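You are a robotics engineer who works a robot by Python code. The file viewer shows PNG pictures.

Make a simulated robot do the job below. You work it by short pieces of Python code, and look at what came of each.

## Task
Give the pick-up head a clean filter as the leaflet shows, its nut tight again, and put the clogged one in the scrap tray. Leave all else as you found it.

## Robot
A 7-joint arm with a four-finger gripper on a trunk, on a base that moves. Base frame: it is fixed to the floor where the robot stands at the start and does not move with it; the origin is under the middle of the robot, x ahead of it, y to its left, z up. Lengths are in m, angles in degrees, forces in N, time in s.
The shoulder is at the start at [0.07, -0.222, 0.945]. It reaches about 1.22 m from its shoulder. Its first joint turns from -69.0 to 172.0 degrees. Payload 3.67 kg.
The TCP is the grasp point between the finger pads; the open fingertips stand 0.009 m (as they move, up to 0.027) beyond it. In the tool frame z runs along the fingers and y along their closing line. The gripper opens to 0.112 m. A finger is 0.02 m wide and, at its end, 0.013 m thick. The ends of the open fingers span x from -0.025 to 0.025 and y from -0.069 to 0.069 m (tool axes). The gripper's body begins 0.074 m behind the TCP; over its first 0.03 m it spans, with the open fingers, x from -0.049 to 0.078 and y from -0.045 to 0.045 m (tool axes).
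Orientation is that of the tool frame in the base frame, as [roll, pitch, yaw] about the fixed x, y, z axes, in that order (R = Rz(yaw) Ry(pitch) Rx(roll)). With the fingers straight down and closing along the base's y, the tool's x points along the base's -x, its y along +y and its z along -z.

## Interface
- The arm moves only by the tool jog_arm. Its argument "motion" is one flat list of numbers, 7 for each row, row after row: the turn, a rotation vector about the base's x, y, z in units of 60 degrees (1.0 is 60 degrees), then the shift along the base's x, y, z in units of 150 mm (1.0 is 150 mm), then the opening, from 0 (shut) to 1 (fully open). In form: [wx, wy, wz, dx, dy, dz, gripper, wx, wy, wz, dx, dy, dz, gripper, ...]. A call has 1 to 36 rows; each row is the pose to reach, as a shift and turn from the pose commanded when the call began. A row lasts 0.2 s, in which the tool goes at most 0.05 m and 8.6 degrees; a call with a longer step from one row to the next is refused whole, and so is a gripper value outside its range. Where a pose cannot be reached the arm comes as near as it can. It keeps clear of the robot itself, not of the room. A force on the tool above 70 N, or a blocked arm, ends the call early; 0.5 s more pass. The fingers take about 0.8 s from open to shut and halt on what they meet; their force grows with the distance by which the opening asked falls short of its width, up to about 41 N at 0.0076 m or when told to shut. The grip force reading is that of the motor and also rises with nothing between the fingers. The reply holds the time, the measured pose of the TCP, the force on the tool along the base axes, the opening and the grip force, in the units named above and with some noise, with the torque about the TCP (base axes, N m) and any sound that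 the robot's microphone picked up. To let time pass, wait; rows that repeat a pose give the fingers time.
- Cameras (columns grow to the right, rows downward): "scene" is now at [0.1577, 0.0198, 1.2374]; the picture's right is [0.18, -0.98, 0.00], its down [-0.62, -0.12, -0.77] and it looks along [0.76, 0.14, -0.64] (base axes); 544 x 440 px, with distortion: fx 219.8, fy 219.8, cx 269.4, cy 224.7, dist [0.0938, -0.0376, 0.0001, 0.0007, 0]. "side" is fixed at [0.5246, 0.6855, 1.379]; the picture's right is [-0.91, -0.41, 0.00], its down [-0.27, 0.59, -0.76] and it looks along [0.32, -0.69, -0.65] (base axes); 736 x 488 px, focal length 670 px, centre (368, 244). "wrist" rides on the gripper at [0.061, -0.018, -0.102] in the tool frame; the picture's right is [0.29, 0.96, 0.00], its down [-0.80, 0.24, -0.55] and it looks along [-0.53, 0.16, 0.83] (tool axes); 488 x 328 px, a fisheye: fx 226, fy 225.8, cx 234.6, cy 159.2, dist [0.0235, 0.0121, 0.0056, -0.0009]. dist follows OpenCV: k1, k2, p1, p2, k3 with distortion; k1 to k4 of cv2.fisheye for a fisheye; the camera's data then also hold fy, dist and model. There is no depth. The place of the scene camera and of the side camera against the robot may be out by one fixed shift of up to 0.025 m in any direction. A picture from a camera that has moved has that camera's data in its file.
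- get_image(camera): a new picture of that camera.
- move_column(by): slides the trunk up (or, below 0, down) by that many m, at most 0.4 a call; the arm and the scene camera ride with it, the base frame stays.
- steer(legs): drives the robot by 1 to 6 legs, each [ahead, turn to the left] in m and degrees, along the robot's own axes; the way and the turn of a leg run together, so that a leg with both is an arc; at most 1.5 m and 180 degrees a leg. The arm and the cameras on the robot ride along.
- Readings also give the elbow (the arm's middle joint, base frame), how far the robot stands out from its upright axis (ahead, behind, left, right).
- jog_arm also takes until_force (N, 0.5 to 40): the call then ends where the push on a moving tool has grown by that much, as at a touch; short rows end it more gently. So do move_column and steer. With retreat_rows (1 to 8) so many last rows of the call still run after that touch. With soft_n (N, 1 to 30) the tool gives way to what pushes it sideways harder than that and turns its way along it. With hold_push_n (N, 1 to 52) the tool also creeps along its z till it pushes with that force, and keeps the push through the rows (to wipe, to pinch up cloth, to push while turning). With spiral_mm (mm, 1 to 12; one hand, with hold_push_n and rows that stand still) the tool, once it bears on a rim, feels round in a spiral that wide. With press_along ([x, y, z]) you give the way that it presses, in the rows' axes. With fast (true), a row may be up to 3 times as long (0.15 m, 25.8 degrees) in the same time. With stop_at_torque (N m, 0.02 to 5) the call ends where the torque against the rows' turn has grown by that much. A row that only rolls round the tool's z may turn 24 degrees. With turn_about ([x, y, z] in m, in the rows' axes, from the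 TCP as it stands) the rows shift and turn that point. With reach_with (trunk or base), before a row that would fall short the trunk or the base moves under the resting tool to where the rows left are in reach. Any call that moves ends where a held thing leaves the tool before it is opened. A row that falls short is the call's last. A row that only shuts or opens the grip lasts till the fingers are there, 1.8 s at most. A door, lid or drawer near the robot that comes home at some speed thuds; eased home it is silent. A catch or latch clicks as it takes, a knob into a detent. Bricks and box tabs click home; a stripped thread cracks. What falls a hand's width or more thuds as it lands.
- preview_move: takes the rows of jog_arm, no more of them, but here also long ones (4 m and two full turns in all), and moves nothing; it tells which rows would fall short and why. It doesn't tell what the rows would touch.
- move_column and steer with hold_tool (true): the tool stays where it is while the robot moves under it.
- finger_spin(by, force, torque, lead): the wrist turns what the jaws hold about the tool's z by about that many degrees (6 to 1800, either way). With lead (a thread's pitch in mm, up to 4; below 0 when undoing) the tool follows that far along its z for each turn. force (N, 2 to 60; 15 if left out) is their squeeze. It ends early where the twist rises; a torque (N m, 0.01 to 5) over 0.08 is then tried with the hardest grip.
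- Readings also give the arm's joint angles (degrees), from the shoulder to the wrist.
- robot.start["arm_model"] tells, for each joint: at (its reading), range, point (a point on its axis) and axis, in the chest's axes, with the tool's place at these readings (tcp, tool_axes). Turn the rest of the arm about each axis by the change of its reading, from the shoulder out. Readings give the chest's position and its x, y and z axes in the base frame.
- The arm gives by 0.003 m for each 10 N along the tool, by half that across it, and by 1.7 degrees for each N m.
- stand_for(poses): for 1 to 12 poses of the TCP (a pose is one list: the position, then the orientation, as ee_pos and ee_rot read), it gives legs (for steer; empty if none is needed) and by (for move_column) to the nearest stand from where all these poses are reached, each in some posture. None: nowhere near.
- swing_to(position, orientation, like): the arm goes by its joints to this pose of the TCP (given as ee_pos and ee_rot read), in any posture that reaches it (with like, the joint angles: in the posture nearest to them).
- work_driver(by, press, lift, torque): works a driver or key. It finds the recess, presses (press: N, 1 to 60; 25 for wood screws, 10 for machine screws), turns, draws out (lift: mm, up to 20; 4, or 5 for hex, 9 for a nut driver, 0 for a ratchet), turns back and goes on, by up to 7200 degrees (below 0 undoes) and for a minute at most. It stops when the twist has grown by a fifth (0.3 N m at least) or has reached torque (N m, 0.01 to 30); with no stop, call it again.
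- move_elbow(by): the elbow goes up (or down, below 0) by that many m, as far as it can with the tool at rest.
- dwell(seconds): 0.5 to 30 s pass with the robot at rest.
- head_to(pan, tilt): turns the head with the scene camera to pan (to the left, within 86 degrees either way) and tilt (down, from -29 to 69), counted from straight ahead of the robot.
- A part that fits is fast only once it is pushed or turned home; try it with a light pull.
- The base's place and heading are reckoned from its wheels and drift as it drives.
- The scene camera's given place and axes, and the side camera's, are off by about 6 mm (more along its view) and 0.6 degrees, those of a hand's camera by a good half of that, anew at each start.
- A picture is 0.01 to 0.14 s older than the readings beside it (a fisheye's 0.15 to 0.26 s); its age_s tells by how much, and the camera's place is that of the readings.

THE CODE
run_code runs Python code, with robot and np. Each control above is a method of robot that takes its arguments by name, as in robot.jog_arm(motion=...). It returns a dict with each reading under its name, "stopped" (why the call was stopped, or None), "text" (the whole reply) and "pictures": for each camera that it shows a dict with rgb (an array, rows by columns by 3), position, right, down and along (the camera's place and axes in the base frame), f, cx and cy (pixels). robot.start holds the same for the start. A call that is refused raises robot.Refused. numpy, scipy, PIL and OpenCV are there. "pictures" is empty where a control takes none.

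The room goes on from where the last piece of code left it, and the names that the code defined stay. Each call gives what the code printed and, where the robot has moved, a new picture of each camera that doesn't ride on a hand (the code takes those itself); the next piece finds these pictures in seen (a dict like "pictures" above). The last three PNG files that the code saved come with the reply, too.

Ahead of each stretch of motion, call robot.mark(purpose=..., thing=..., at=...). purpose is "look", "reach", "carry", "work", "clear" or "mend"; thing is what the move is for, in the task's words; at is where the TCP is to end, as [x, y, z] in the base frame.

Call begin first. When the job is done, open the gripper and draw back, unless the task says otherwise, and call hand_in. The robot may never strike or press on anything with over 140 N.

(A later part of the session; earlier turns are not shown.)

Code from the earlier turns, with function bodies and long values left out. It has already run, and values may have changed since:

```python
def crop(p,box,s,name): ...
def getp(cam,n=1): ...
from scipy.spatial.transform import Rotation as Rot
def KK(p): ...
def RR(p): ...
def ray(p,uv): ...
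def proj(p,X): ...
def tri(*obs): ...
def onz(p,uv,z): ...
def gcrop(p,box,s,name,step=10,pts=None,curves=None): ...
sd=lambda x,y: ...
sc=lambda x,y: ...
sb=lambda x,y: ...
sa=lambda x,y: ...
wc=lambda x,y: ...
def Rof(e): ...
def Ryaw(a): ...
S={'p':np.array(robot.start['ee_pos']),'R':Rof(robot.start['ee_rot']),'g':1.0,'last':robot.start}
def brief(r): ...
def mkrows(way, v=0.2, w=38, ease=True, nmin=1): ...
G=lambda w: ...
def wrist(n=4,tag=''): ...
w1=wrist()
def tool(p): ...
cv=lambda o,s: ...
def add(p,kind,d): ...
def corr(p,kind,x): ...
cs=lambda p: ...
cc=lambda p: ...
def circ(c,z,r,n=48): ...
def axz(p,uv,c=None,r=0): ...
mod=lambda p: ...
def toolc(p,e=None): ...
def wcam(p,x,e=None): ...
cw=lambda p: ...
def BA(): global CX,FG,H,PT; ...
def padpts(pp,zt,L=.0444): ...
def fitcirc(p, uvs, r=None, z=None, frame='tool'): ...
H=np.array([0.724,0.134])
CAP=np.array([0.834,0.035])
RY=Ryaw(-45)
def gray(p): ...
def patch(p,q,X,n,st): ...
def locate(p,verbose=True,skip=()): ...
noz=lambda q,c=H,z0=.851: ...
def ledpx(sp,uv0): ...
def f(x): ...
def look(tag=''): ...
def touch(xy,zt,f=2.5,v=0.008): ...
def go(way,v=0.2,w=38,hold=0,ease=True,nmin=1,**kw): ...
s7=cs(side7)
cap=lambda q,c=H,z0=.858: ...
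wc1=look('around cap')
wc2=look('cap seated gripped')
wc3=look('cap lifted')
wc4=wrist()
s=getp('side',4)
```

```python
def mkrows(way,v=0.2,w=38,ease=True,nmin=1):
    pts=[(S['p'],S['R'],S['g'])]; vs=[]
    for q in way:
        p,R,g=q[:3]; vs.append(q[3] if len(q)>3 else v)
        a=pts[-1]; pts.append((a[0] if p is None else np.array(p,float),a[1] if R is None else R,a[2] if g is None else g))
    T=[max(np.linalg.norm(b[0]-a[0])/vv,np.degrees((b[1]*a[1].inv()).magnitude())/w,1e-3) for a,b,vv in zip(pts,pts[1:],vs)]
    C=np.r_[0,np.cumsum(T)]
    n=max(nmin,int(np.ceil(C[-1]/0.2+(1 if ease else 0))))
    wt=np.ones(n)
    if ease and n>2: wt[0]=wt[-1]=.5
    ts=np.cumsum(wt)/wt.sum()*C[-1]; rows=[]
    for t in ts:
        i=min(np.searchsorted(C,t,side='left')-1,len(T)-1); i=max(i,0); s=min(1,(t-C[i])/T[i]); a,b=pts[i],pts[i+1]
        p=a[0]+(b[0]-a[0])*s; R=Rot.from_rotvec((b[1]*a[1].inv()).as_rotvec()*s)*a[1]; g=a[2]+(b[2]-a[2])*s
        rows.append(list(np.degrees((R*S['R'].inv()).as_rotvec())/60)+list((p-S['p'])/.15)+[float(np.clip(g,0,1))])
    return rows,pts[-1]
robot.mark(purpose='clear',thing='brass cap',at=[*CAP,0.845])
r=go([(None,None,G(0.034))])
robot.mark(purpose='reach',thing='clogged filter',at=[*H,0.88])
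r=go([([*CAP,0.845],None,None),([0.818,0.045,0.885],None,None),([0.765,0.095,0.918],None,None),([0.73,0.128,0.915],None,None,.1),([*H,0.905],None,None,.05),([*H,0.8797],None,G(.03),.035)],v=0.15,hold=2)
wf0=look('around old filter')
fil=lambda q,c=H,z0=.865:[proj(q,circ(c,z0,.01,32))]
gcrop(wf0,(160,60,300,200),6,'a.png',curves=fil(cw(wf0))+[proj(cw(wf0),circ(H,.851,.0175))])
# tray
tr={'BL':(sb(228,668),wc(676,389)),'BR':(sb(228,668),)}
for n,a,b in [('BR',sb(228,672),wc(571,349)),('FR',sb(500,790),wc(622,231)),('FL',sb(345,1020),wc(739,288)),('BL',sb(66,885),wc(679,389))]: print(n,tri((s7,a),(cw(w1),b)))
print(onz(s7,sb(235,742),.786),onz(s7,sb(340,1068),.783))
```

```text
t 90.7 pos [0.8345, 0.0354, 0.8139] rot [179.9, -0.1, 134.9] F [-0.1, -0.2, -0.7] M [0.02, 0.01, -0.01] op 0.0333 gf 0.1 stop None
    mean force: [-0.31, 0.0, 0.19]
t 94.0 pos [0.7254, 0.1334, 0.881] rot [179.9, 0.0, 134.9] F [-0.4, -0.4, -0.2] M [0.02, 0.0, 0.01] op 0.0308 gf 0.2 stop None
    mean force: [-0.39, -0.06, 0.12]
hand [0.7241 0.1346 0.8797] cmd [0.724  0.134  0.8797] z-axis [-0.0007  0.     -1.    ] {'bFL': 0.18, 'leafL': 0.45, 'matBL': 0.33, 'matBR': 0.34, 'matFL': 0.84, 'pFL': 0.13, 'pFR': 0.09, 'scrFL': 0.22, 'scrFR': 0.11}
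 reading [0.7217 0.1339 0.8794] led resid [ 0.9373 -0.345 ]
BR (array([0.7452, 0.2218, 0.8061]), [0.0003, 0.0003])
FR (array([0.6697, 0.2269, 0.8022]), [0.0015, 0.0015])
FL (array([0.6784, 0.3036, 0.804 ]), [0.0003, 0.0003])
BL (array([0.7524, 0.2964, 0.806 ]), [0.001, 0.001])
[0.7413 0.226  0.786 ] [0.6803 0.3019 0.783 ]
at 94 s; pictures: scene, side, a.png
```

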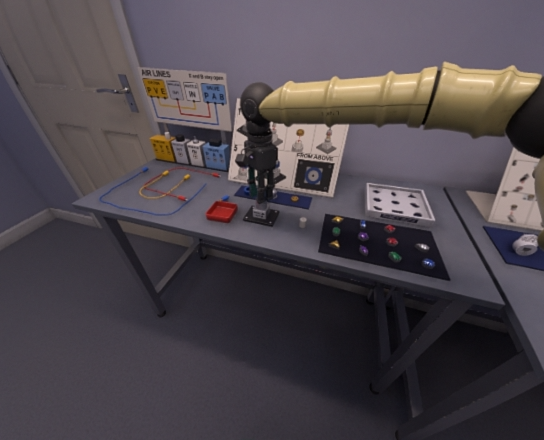

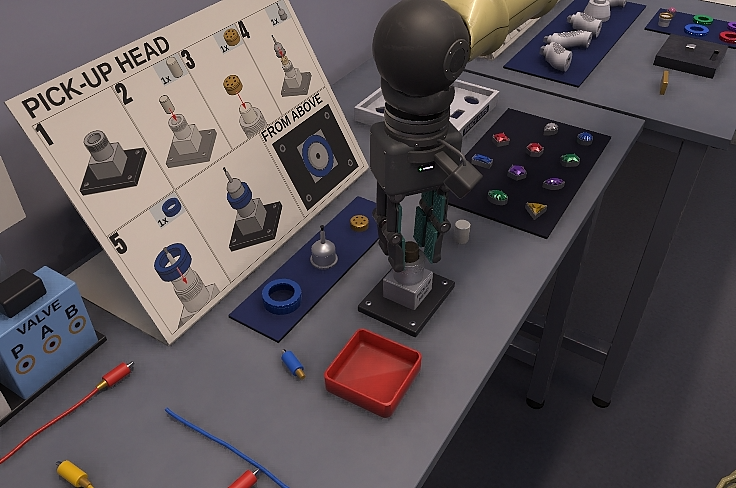

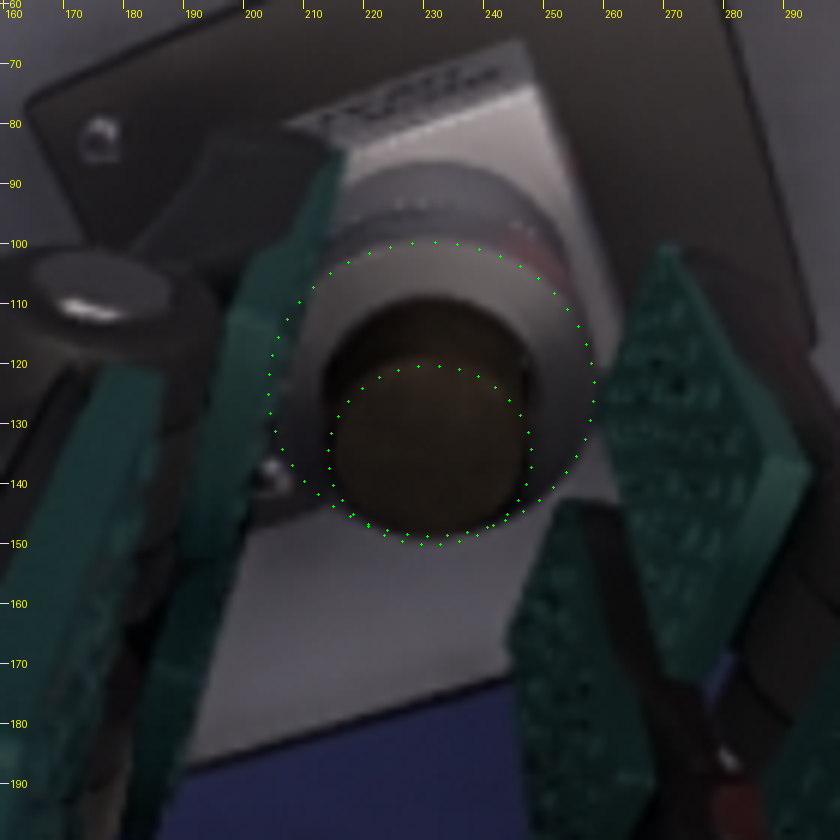

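```python
r=go([(None,None,G(.0145))],hold=2)
wf1=look('old filter seated gripped')
TR=np.array([0.7114,0.262])
robot.mark(purpose='carry',thing='clogged filter',at=[*TR,0.826])
r=go([([*H,0.909],RY,None)],v=0.035,hold=1)
wf2=look('old filter lifted')
gcrop(wf1,(160,60,300,200),5,'a.png',curves=fil(cw(wf1)))
gcrop(wf2,(160,60,300,200),5,'b.png')
gcrop(wf2['side'],(375,200,455,300),8,'c.png')
```

```text
t 95.4 pos [0.7251, 0.1334, 0.8806] rot [179.9, 0.0, 134.9] F [-0.1, -0.2, -0.4] M [-0.01, -0.01, 0.02] op 0.0171 gf 11.0 stop None
    mean force: [-0.17, -0.17, 0.27]
hand [0.7238 0.1347 0.8797] cmd [0.724  0.134  0.8797] z-axis [-0.0005  0.0001 -1.    ] {'bFL': 0.17, 'bFR': 0.28, 'leafL': 0.34, 'matBL': 0.18, 'matFL': 0.68, 'pBL': 0.4, 'pFL': 0.17, 'pFR': 0.1, 'scrBL': 0.19, 'scrFL': 0.23, 'scrFR': 0.06}
 reading [0.7215 0.1339 0.8789] led resid [ 0.4745 -0.0561]
t 96.9 pos [0.7237, 0.1351, 0.909] rot [179.9, 0.0, 134.9] F [0.5, -0.2, -0.2] M [-0.01, -0.03, 0.01] op 0.0171 gf 11.3 stop None
hand [0.7236 0.1343 0.9075] cmd [0.724 0.134 0.909] z-axis [-0.0015  0.0007 -1.    ] {'bFL': 0.23, 'bFR': 0.48, 'leafL': 0.44, 'matBL': 0.14, 'matFL': 0.53, 'pBL': 0.14, 'pFL': 0.2, 'pFR': 0.21, 'scrBL': 0.03, 'scrFL': 0.16, 'scrFR': 0.17}
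 reading [0.722  0.1346 0.9089] led resid [ 0.6299 -0.866 ]
at 97 s; pictures: scene, side, a.png, b.png, c.png
```

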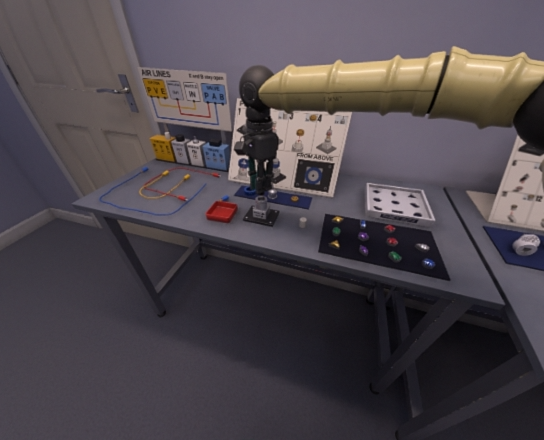

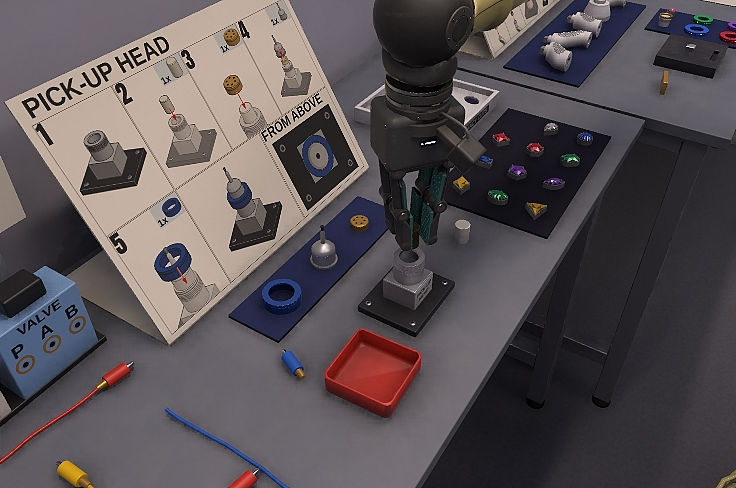

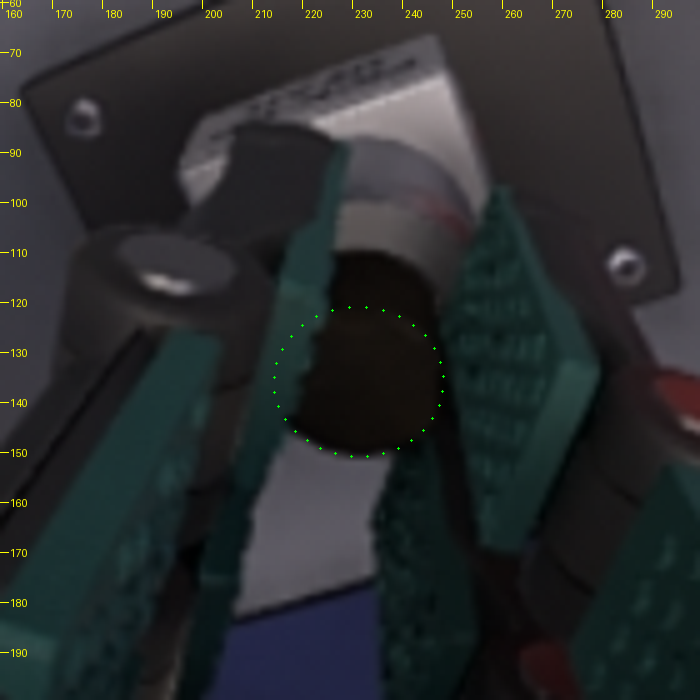

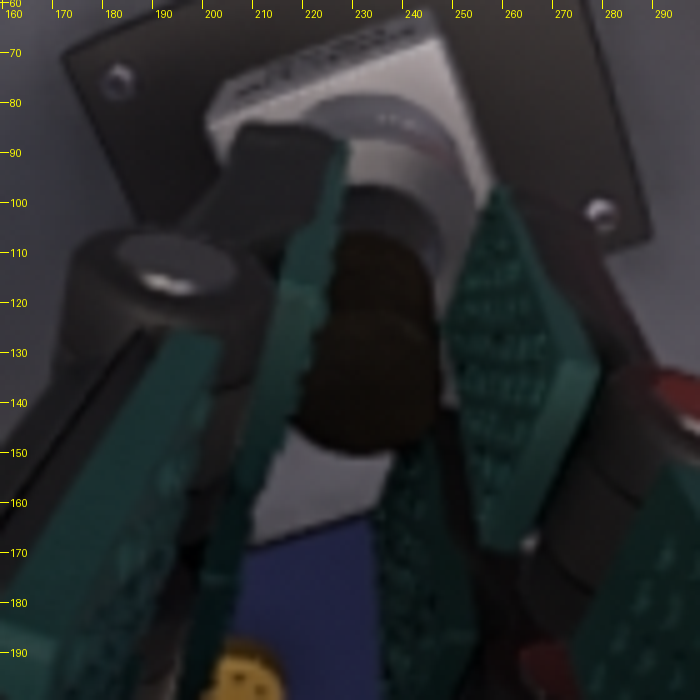

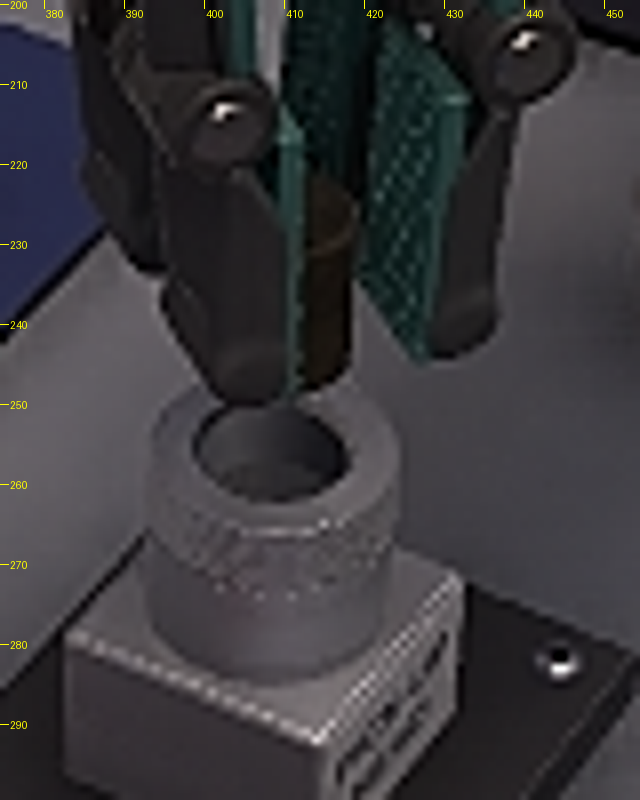

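```python
robot.mark(purpose='carry',thing='clogged filter',at=[*TR,0.826])
r=go([([0.718,0.20,0.908],Ryaw(-27),None),([0.7125,0.25,0.885],Ryaw(-11),None),([*TR,0.858],Ryaw(-6),None),([*TR,0.833],None,None,.08)],v=0.15)
wt=wrist()
r=touch(TR,0.820)
s=getp('side',4); print(S['p']); side_bore=s
gcrop(wrist(),(100,20,380,230),3.5,'a.png')
gcrop(s,(310,220,470,430),4.5,'b.png')
```

```text
t 99.0 pos [0.7103, 0.2625, 0.8324] rot [-179.8, -0.1, 173.9] F [0.2, 0.3, -0.2] M [-0.03, -0.01, 0.04] op 0.0171 gf 11.1 stop None
t 101.0 pos [0.7104, 0.2611, 0.8261] rot [-179.9, -0.1, 173.7] F [0.1, 0.5, 1.2] M [0.0, 0.01, 0.01] op 0.0171 gf 11.4 stop stopped in row 7: the force on the tool changed by as much as was asked; the commanded pose now lies on the row's line, as far along as the tool got
    stopped in row 7: the force on the tool changed by as much as was asked; the commanded pose now lies on the row's line, as far along as the tool got
[0.7114 0.262  0.8257]
at 101 s; pictures: scene, side, a.png, b.png
```

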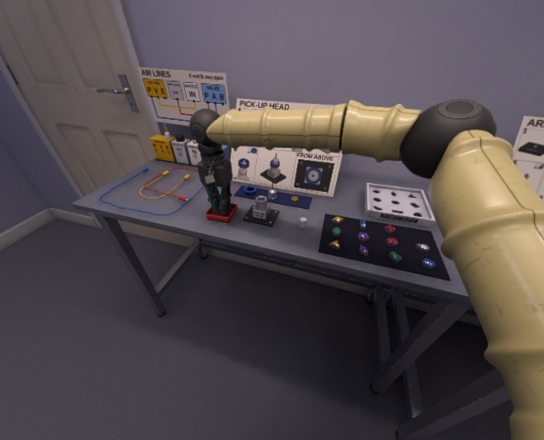

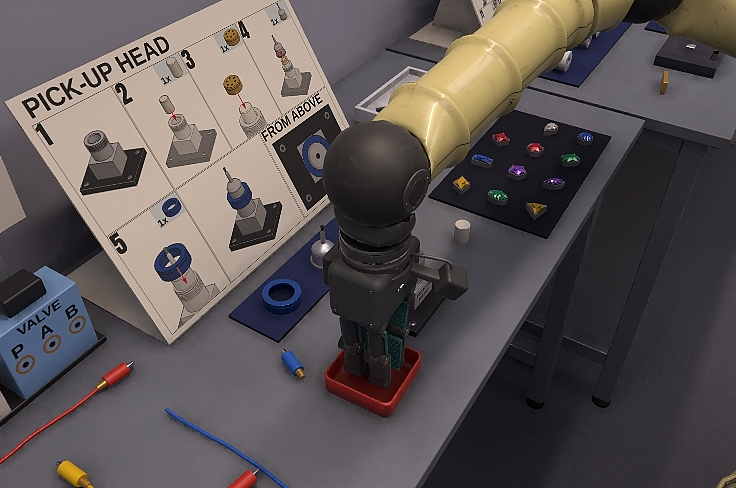

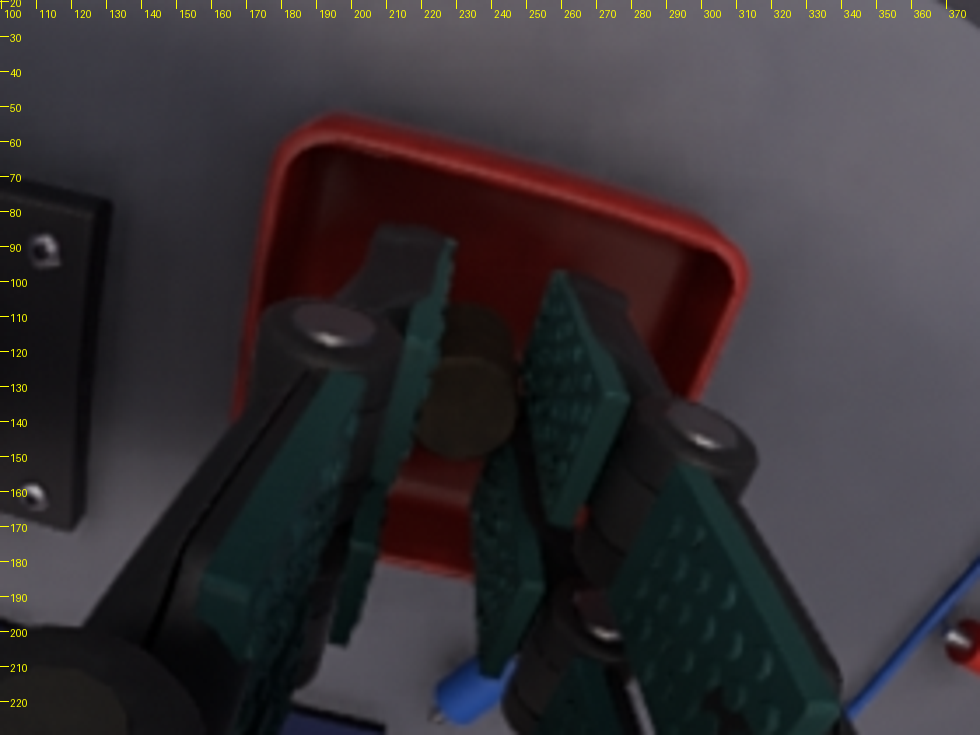

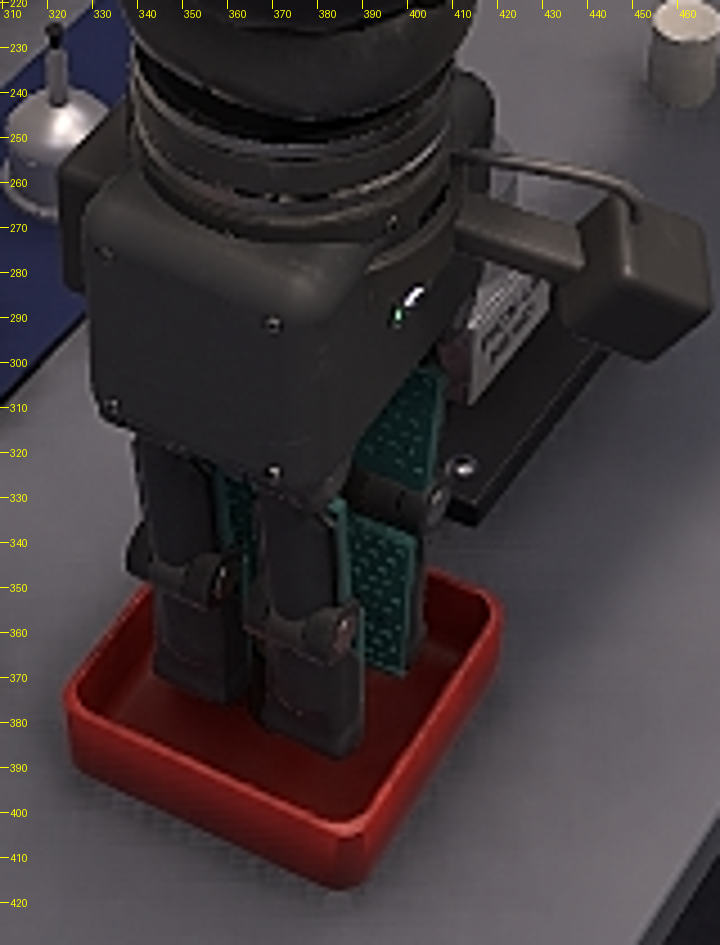

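```python
F=PT['filt'][:2].copy()
robot.mark(purpose='clear',thing='clogged filter',at=[*TR,0.86])
r=go([(None,None,G(0.028))])
robot.mark(purpose='reach',thing='clean filter',at=[*F,0.823])
r=go([([*TR,0.858],None,None,.1),([0.71,0.24,0.895],Ryaw(-12),None),([0.708,0.19,0.912],Ryaw(-20),G(.036)),([0.703,0.07,0.912],Ryaw(-37),None),([0.70,0.012,0.888],RY,None),([*F,0.865],None,None,.1),([*F,0.841],None,None,.05)],v=0.18,hold=2)
wg0=look('above new filter')
gcrop(wg0,(160,60,300,200),6,'a.png',curves=fil(cw(wg0),F,.808))
gcrop(wg0['side'],(375,180,495,300),7,'b.png',curves=fil(s7,F,.808)+[proj(s7,circ(H,.851,.011,24))])
```

```text
t 101.5 pos [0.7123, 0.262, 0.8261] rot [-179.9, -0.1, 173.7] F [0.4, -0.7, -0.6] M [0.02, 0.0, -0.01] op 0.0278 gf 0.1 stop None
    mean force: [-0.36, 0.08, 0.54]
t 105.0 pos [0.6981, -0.0005, 0.8422] rot [179.9, 0.2, 135.1] F [-0.5, -0.8, 0.6] M [0.0, -0.01, -0.02] op 0.0352 gf 0.1 stop None
    mean force: [-0.11, -0.25, 0.42]
hand [0.6999 0.0014 0.8406] cmd [ 0.6994 -0.0002  0.841 ] z-axis [-0.0012 -0.0026 -1.    ] {'bFR': 0.68, 'pBR': 0.36, 'pFR': 2.38, 'scrFL': 0.75}
 reading [0.6965 0.0006 0.8407] led resid [ 1.8084 -0.0052]
at 105 s; pictures: scene, side, a.png, b.png
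```

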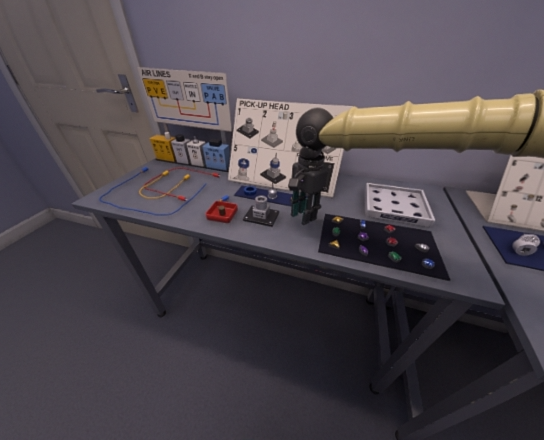

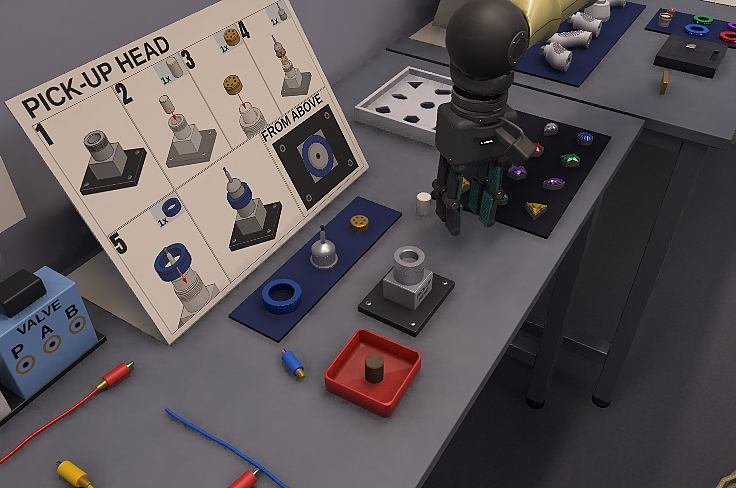

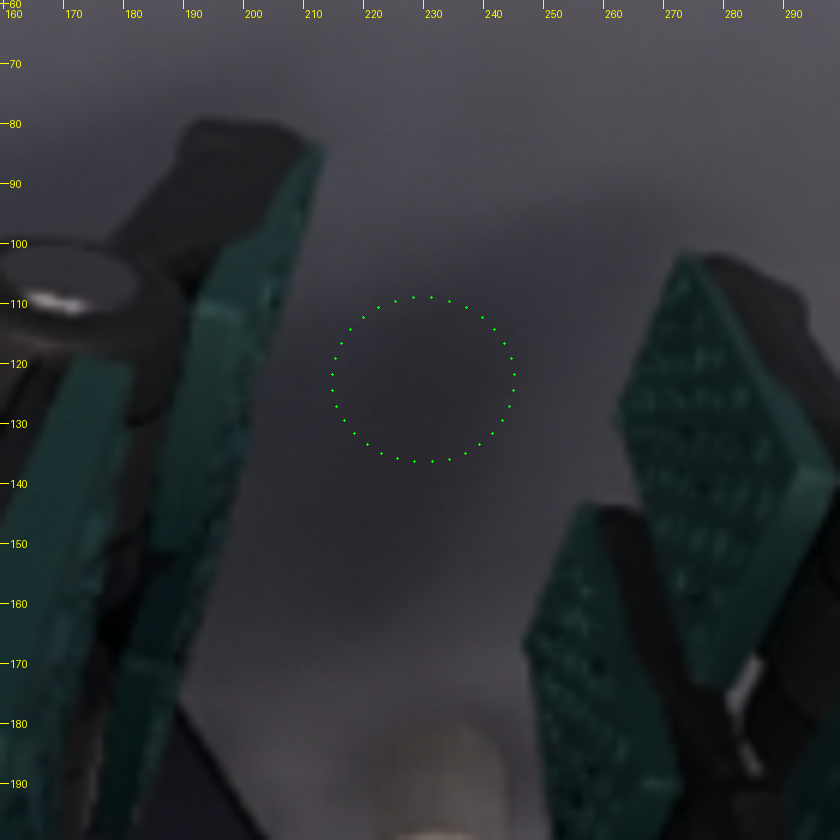

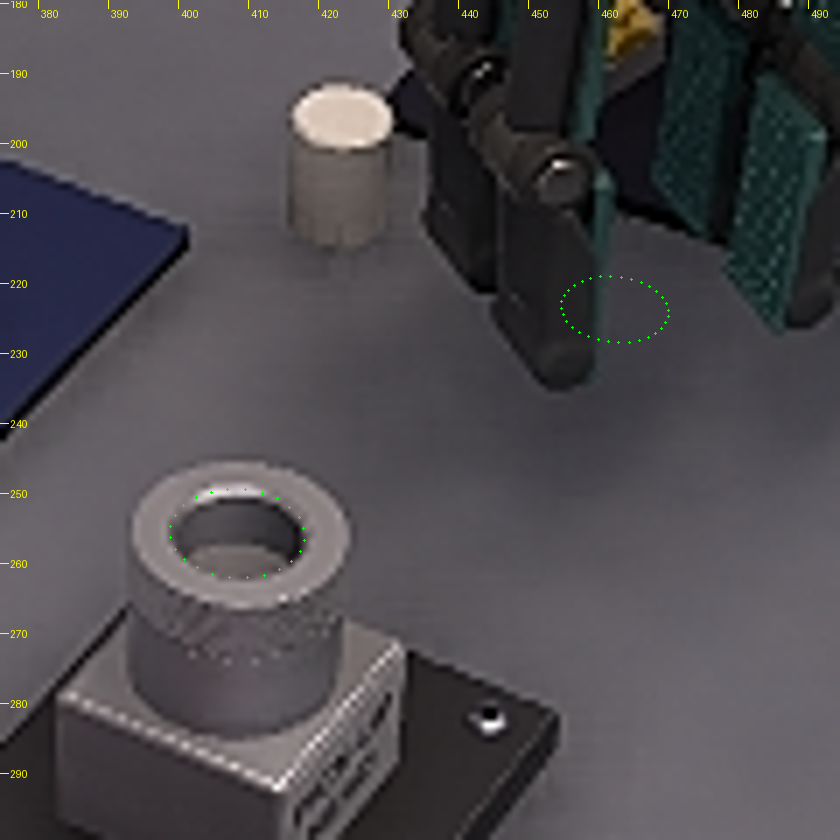

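```python
wg=wrist(); s=getp('side',4); sc_=getp('scene',4)
print(np.abs(gray(wg)-gray(wg0)).max())
k=cv((375,180),7)
F2=onz(s7,k(343,116),.808); print(F2, onz(s7,sd(901,195),.808))
wg['e']=np.r_[.0015,0,0,0,0,0]
gcrop(wg,(0,0,488,328),2.4,'a.png',step=20,curves=fil(cw(wg),F2,.808))
gcrop(sc_,(250,160,350,240),8,'b.png',pts=proj(cc(sc_),F2))
print('black mat corner',onz(s7,(427.5,196),.786),PT['matFR'])
```

```text
2.3333282
[ 0.7677 -0.0367  0.808 ] [0.6995 0.0003 0.808 ]
black mat corner [ 0.7721 -0.0678  0.786 ] [ 0.7911 -0.0153  0.7869]
at 105 s; pictures: a.png, b.png
```

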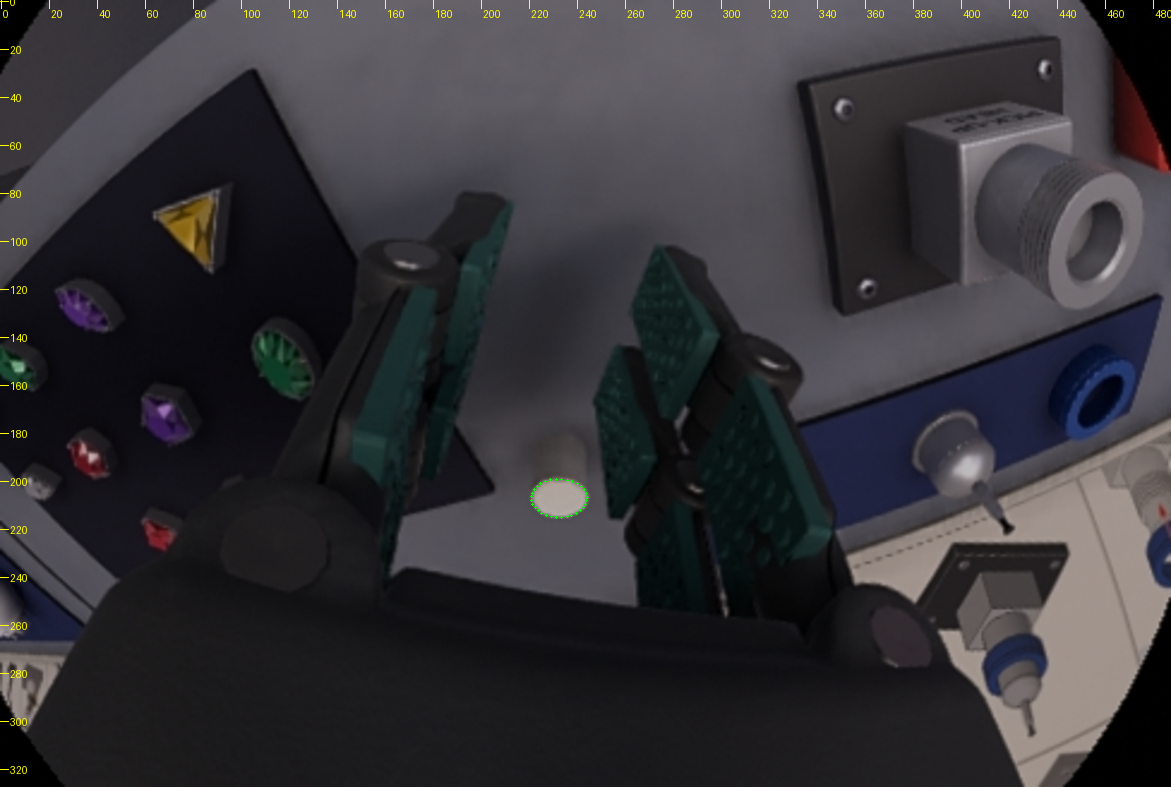

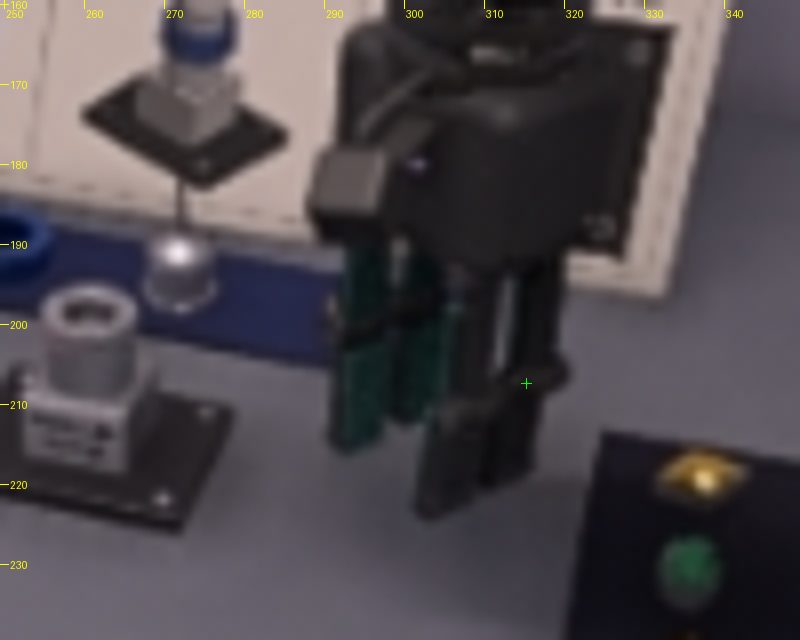

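```python
F=F2[:2].copy()
robot.mark(purpose='reach',thing='clean filter',at=[*F,0.823])
r=go([([0.72,-0.011,0.85],None,None),([0.755,-0.03,0.85],None,None),([*F,0.846],None,None,.05),([*F,0.838],None,None,.03)],v=0.1,hold=2)
wg1=wrist(); print(tool(wg1)[0])
def tcirc(p,z,r,c=(0,0),n=32):
    T,R=toolc(p); return proj(cw(p),T+circ(c,z,r,n)@R.T)
gcrop(wg1,(160,60,300,200),6,'a.png',curves=[tcirc(wg1,.030,.01)])
```

```text
t 107.1 pos [0.768, -0.0363, 0.838] rot [179.9, 0.2, 135.1] F [0.9, 0.4, -0.7] M [0.01, 0.0, 0.02] op 0.0352 gf 0.0 stop None
    mean force: [-0.2, -0.02, 0.19]
[ 0.7653 -0.0359  0.8376]
at 107 s; pictures: scene, side, a.png
```

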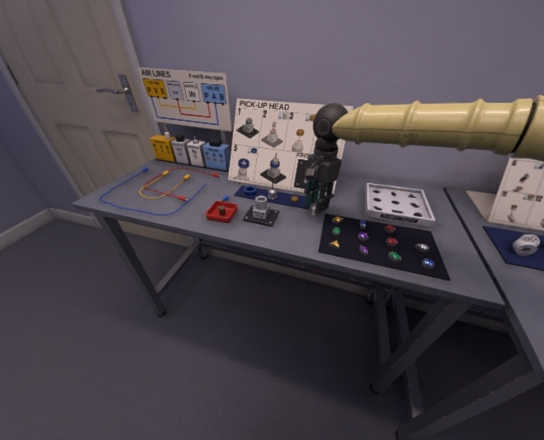

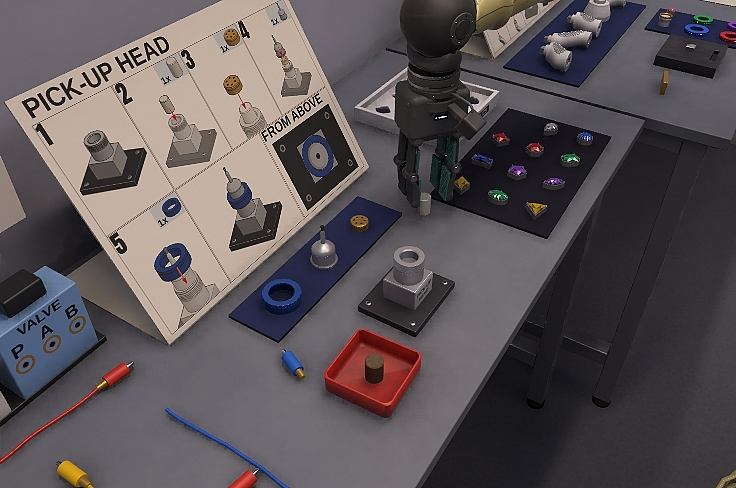

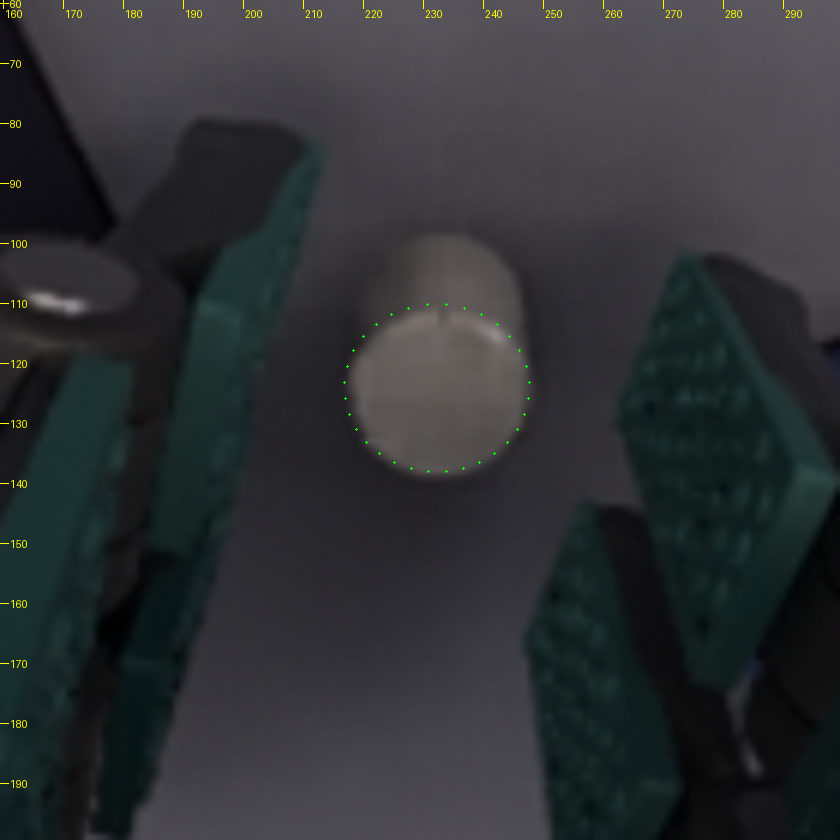

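```python
r=go([([F[0]+.0003,F[1]-.0003,0.8235],None,G(.029))],v=0.035)
r=go([(None,None,G(.0142))],hold=2)
wg2=wrist()
gcrop(wg2,(160,60,300,200),6,'a.png',curves=[tcirc(wg2,.0147,.01)])
```

```text
t 108.3 pos [0.7676, -0.0368, 0.8241] rot [179.9, 0.1, 135.1] F [0.2, -0.5, -0.3] M [0.01, 0.02, -0.03] op 0.0305 gf 0.1 stop None
t 109.7 pos [0.7678, -0.0357, 0.8249] rot [179.9, 0.1, 135.1] F [-0.3, 0.7, 0.8] M [-0.01, -0.02, 0.0] op 0.017 gf 11.7 stop None
    mean force: [0.1, -0.26, 0.25]
at 110 s; pictures: scene, side, a.png
```

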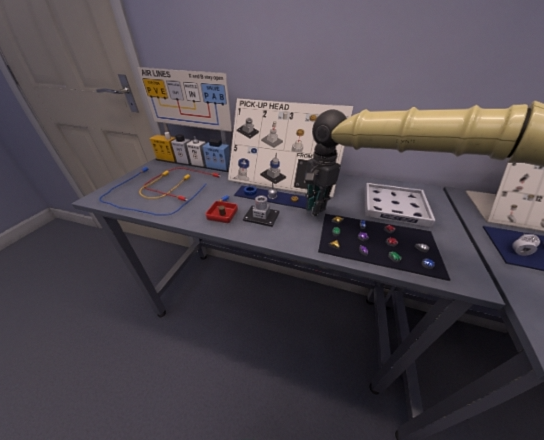

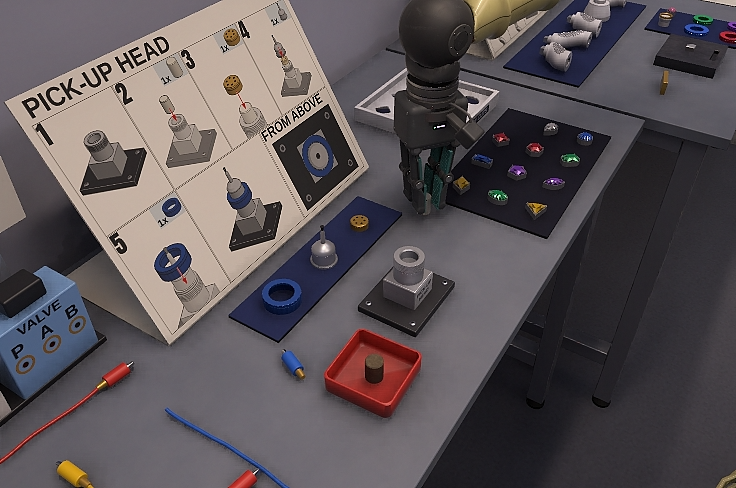

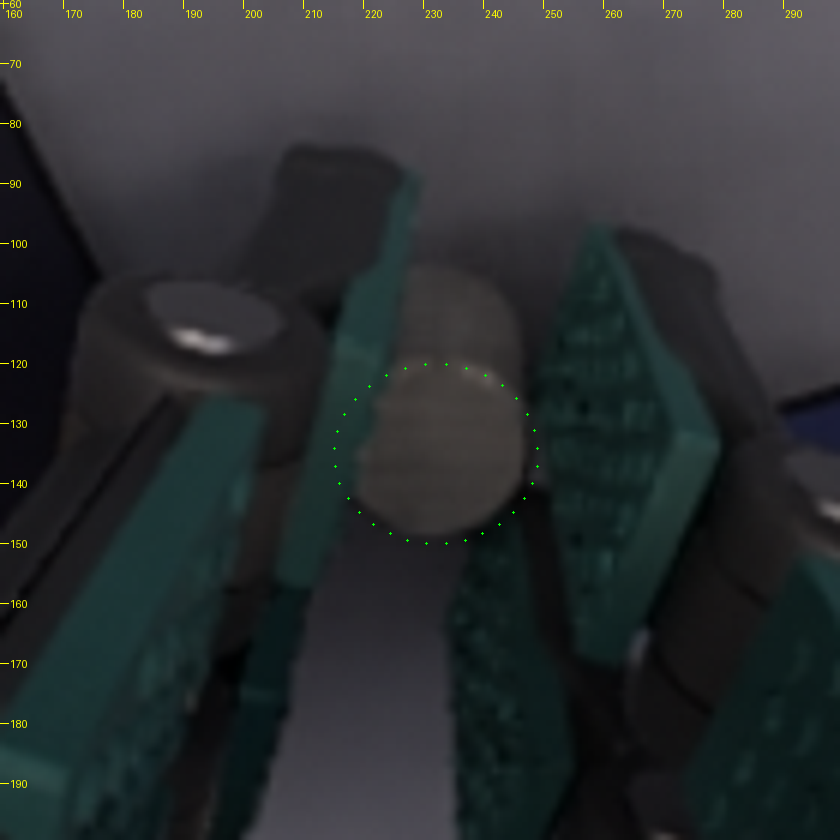

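```python
robot.mark(purpose='carry',thing='clean filter',at=[*H,0.88])
r=go([([*F,0.85],None,None,.1),([0.762,-0.015,0.892],None,None),([0.748,0.04,0.918],None,None),([0.728,0.118,0.918],None,None),([*H,0.912],None,None,.06),([*H,0.897],None,None,.03)],v=0.15,hold=2)
wg3=look('new filter above bore')
gcrop(wg3,(160,60,300,200),6,'a.png',curves=[tcirc(wg3,.0405,.01),proj(cw(wg3),circ(H,.851,.0175))])
T,R=toolc(wg3)
gcrop(wg3['side'],(375,200,455,300),8,'b.png',curves=[proj(s7,T+circ((0,0),.0405,.01,24)@R.T)])
```

```text
t 112.9 pos [0.7243, 0.135, 0.8969] rot [179.9, 0.1, 135.1] F [-0.2, -0.6, 0.3] M [-0.03, -0.02, -0.04] op 0.017 gf 11.7 stop None
    mean force: [-0.26, -0.18, 0.05]
hand [0.7227 0.1349 0.8962] cmd [0.724 0.134 0.897] z-axis [ 0.0014 -0.0005 -1.    ] {'bFL': 0.19, 'bFR': 0.52, 'leafL': 0.41, 'matBL': 0.26, 'matFL': 0.63, 'pBL': 0.35, 'pFL': 0.13, 'pFR': 0.14, 'scrBL': 0.16, 'scrFL': 0.32, 'scrFR': 0.28}
 reading [0.7228 0.1351 0.8962] led resid [ 0.2124 -0.4081]
at 113 s; pictures: scene, side, a.png, b.png
```

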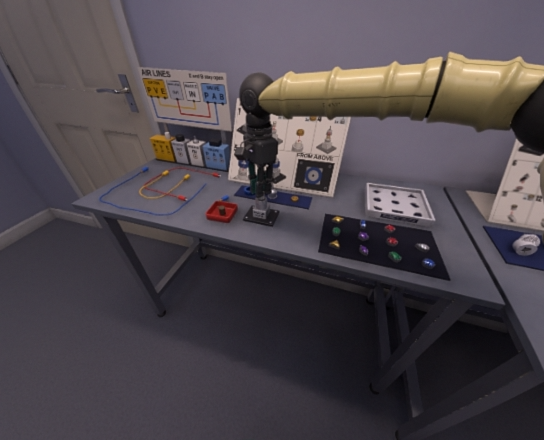

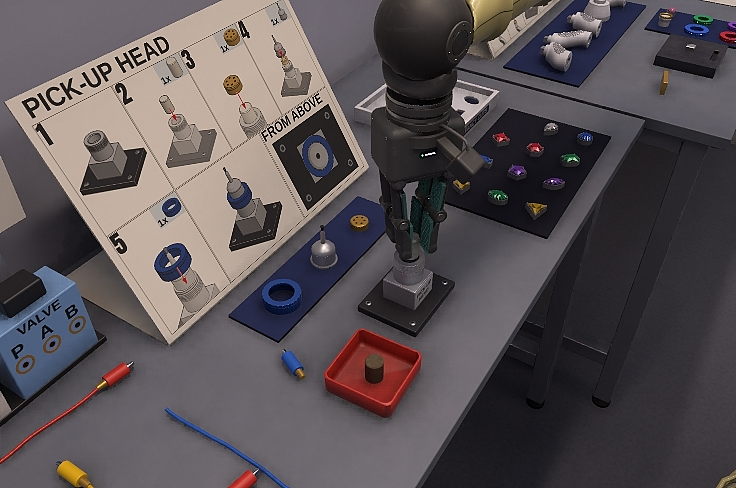

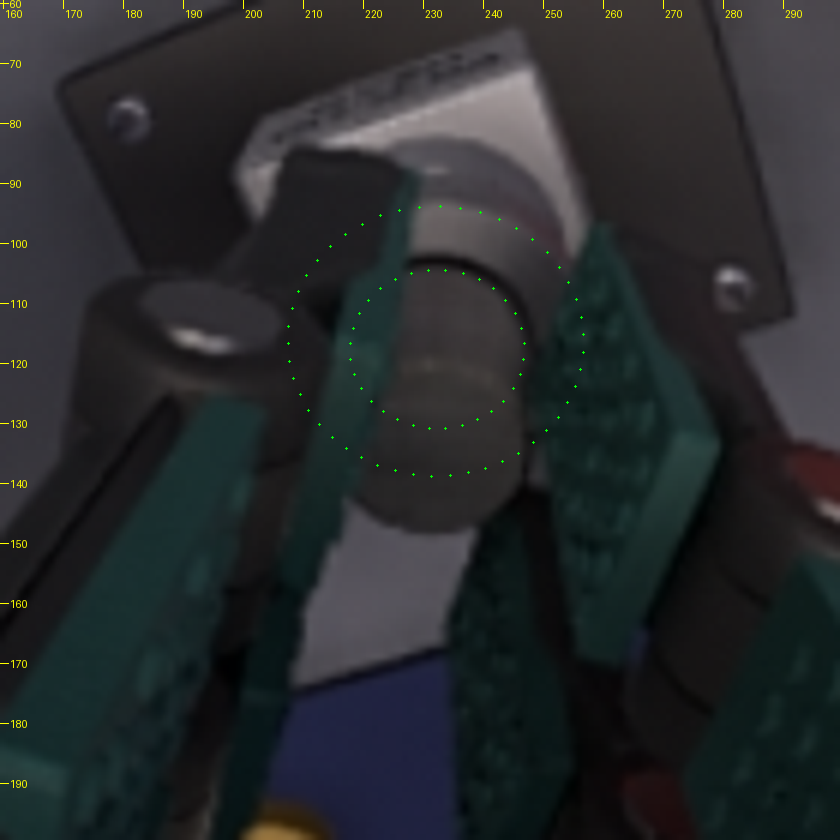

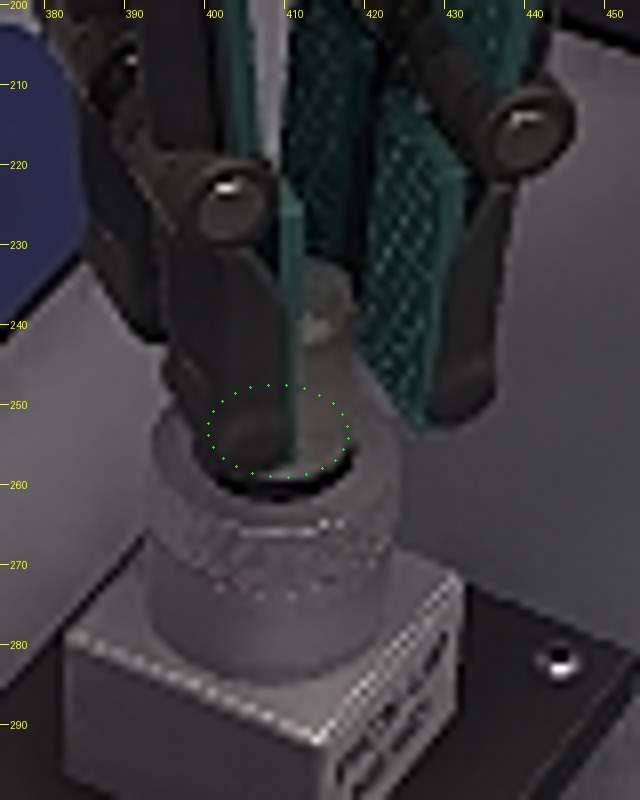

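```python
def insert(xy,z1,zt,f=4,v=0.01):
    r=go([([*xy,z1],None,None),([*xy,zt],None,None)],v=v,ease=False,until_force=f)
    if r['stopped']:
        w=robot.get_image(camera='wrist')['pictures']['wrist']
        S['p']=np.array([*xy,.5*(r['ee_pos'][2]-.0009+tool(w)[0][2])])
    return r
S['p']=S['p']+[-0.001,0.0005,-0.0003]
robot.mark(purpose='carry',thing='clean filter',at=[*H,0.88])
r=insert(H,0.8945,0.876)
wg4=look('new filter in')
gcrop(wg4,(160,60,300,200),5,'a.png',curves=fil(cw(wg4)))
gcrop(wg4['side'],(375,200,455,300),8,'b.png',curves=fil(s7))
```

```text
t 115.6 pos [0.7255, 0.1338, 0.8835] rot [179.9, 0.0, 135.2] F [-0.8, 0.9, 0.6] M [0.03, 0.01, -0.01] op 0.017 gf 11.5 stop stopped in row 11: the force on the tool changed by as much as was asked; the commanded pose now lies on the row's line, as far along as the tool got
    stopped in row 11: the force on the tool changed by as much as was asked; the commanded pose now lies on the row's line, as far along as the tool got
hand [0.7243 0.134  0.8821] cmd [0.724  0.134  0.8825] z-axis [-0.0004  0.0009 -1.    ] {'bFL': 0.15, 'bFR': 0.53, 'leafL': 0.49, 'matBL': 0.24, 'matFL': 0.71, 'pBL': 0.34, 'pFL': 0.19, 'pFR': 0.15, 'scrBL': 0.17, 'scrFL': 0.19, 'scrFR': 0.15}
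 reading [0.7226 0.1347 0.8823] led resid [0.4984 0.1082]
at 116 s; pictures: scene, side, a.png, b.png
```

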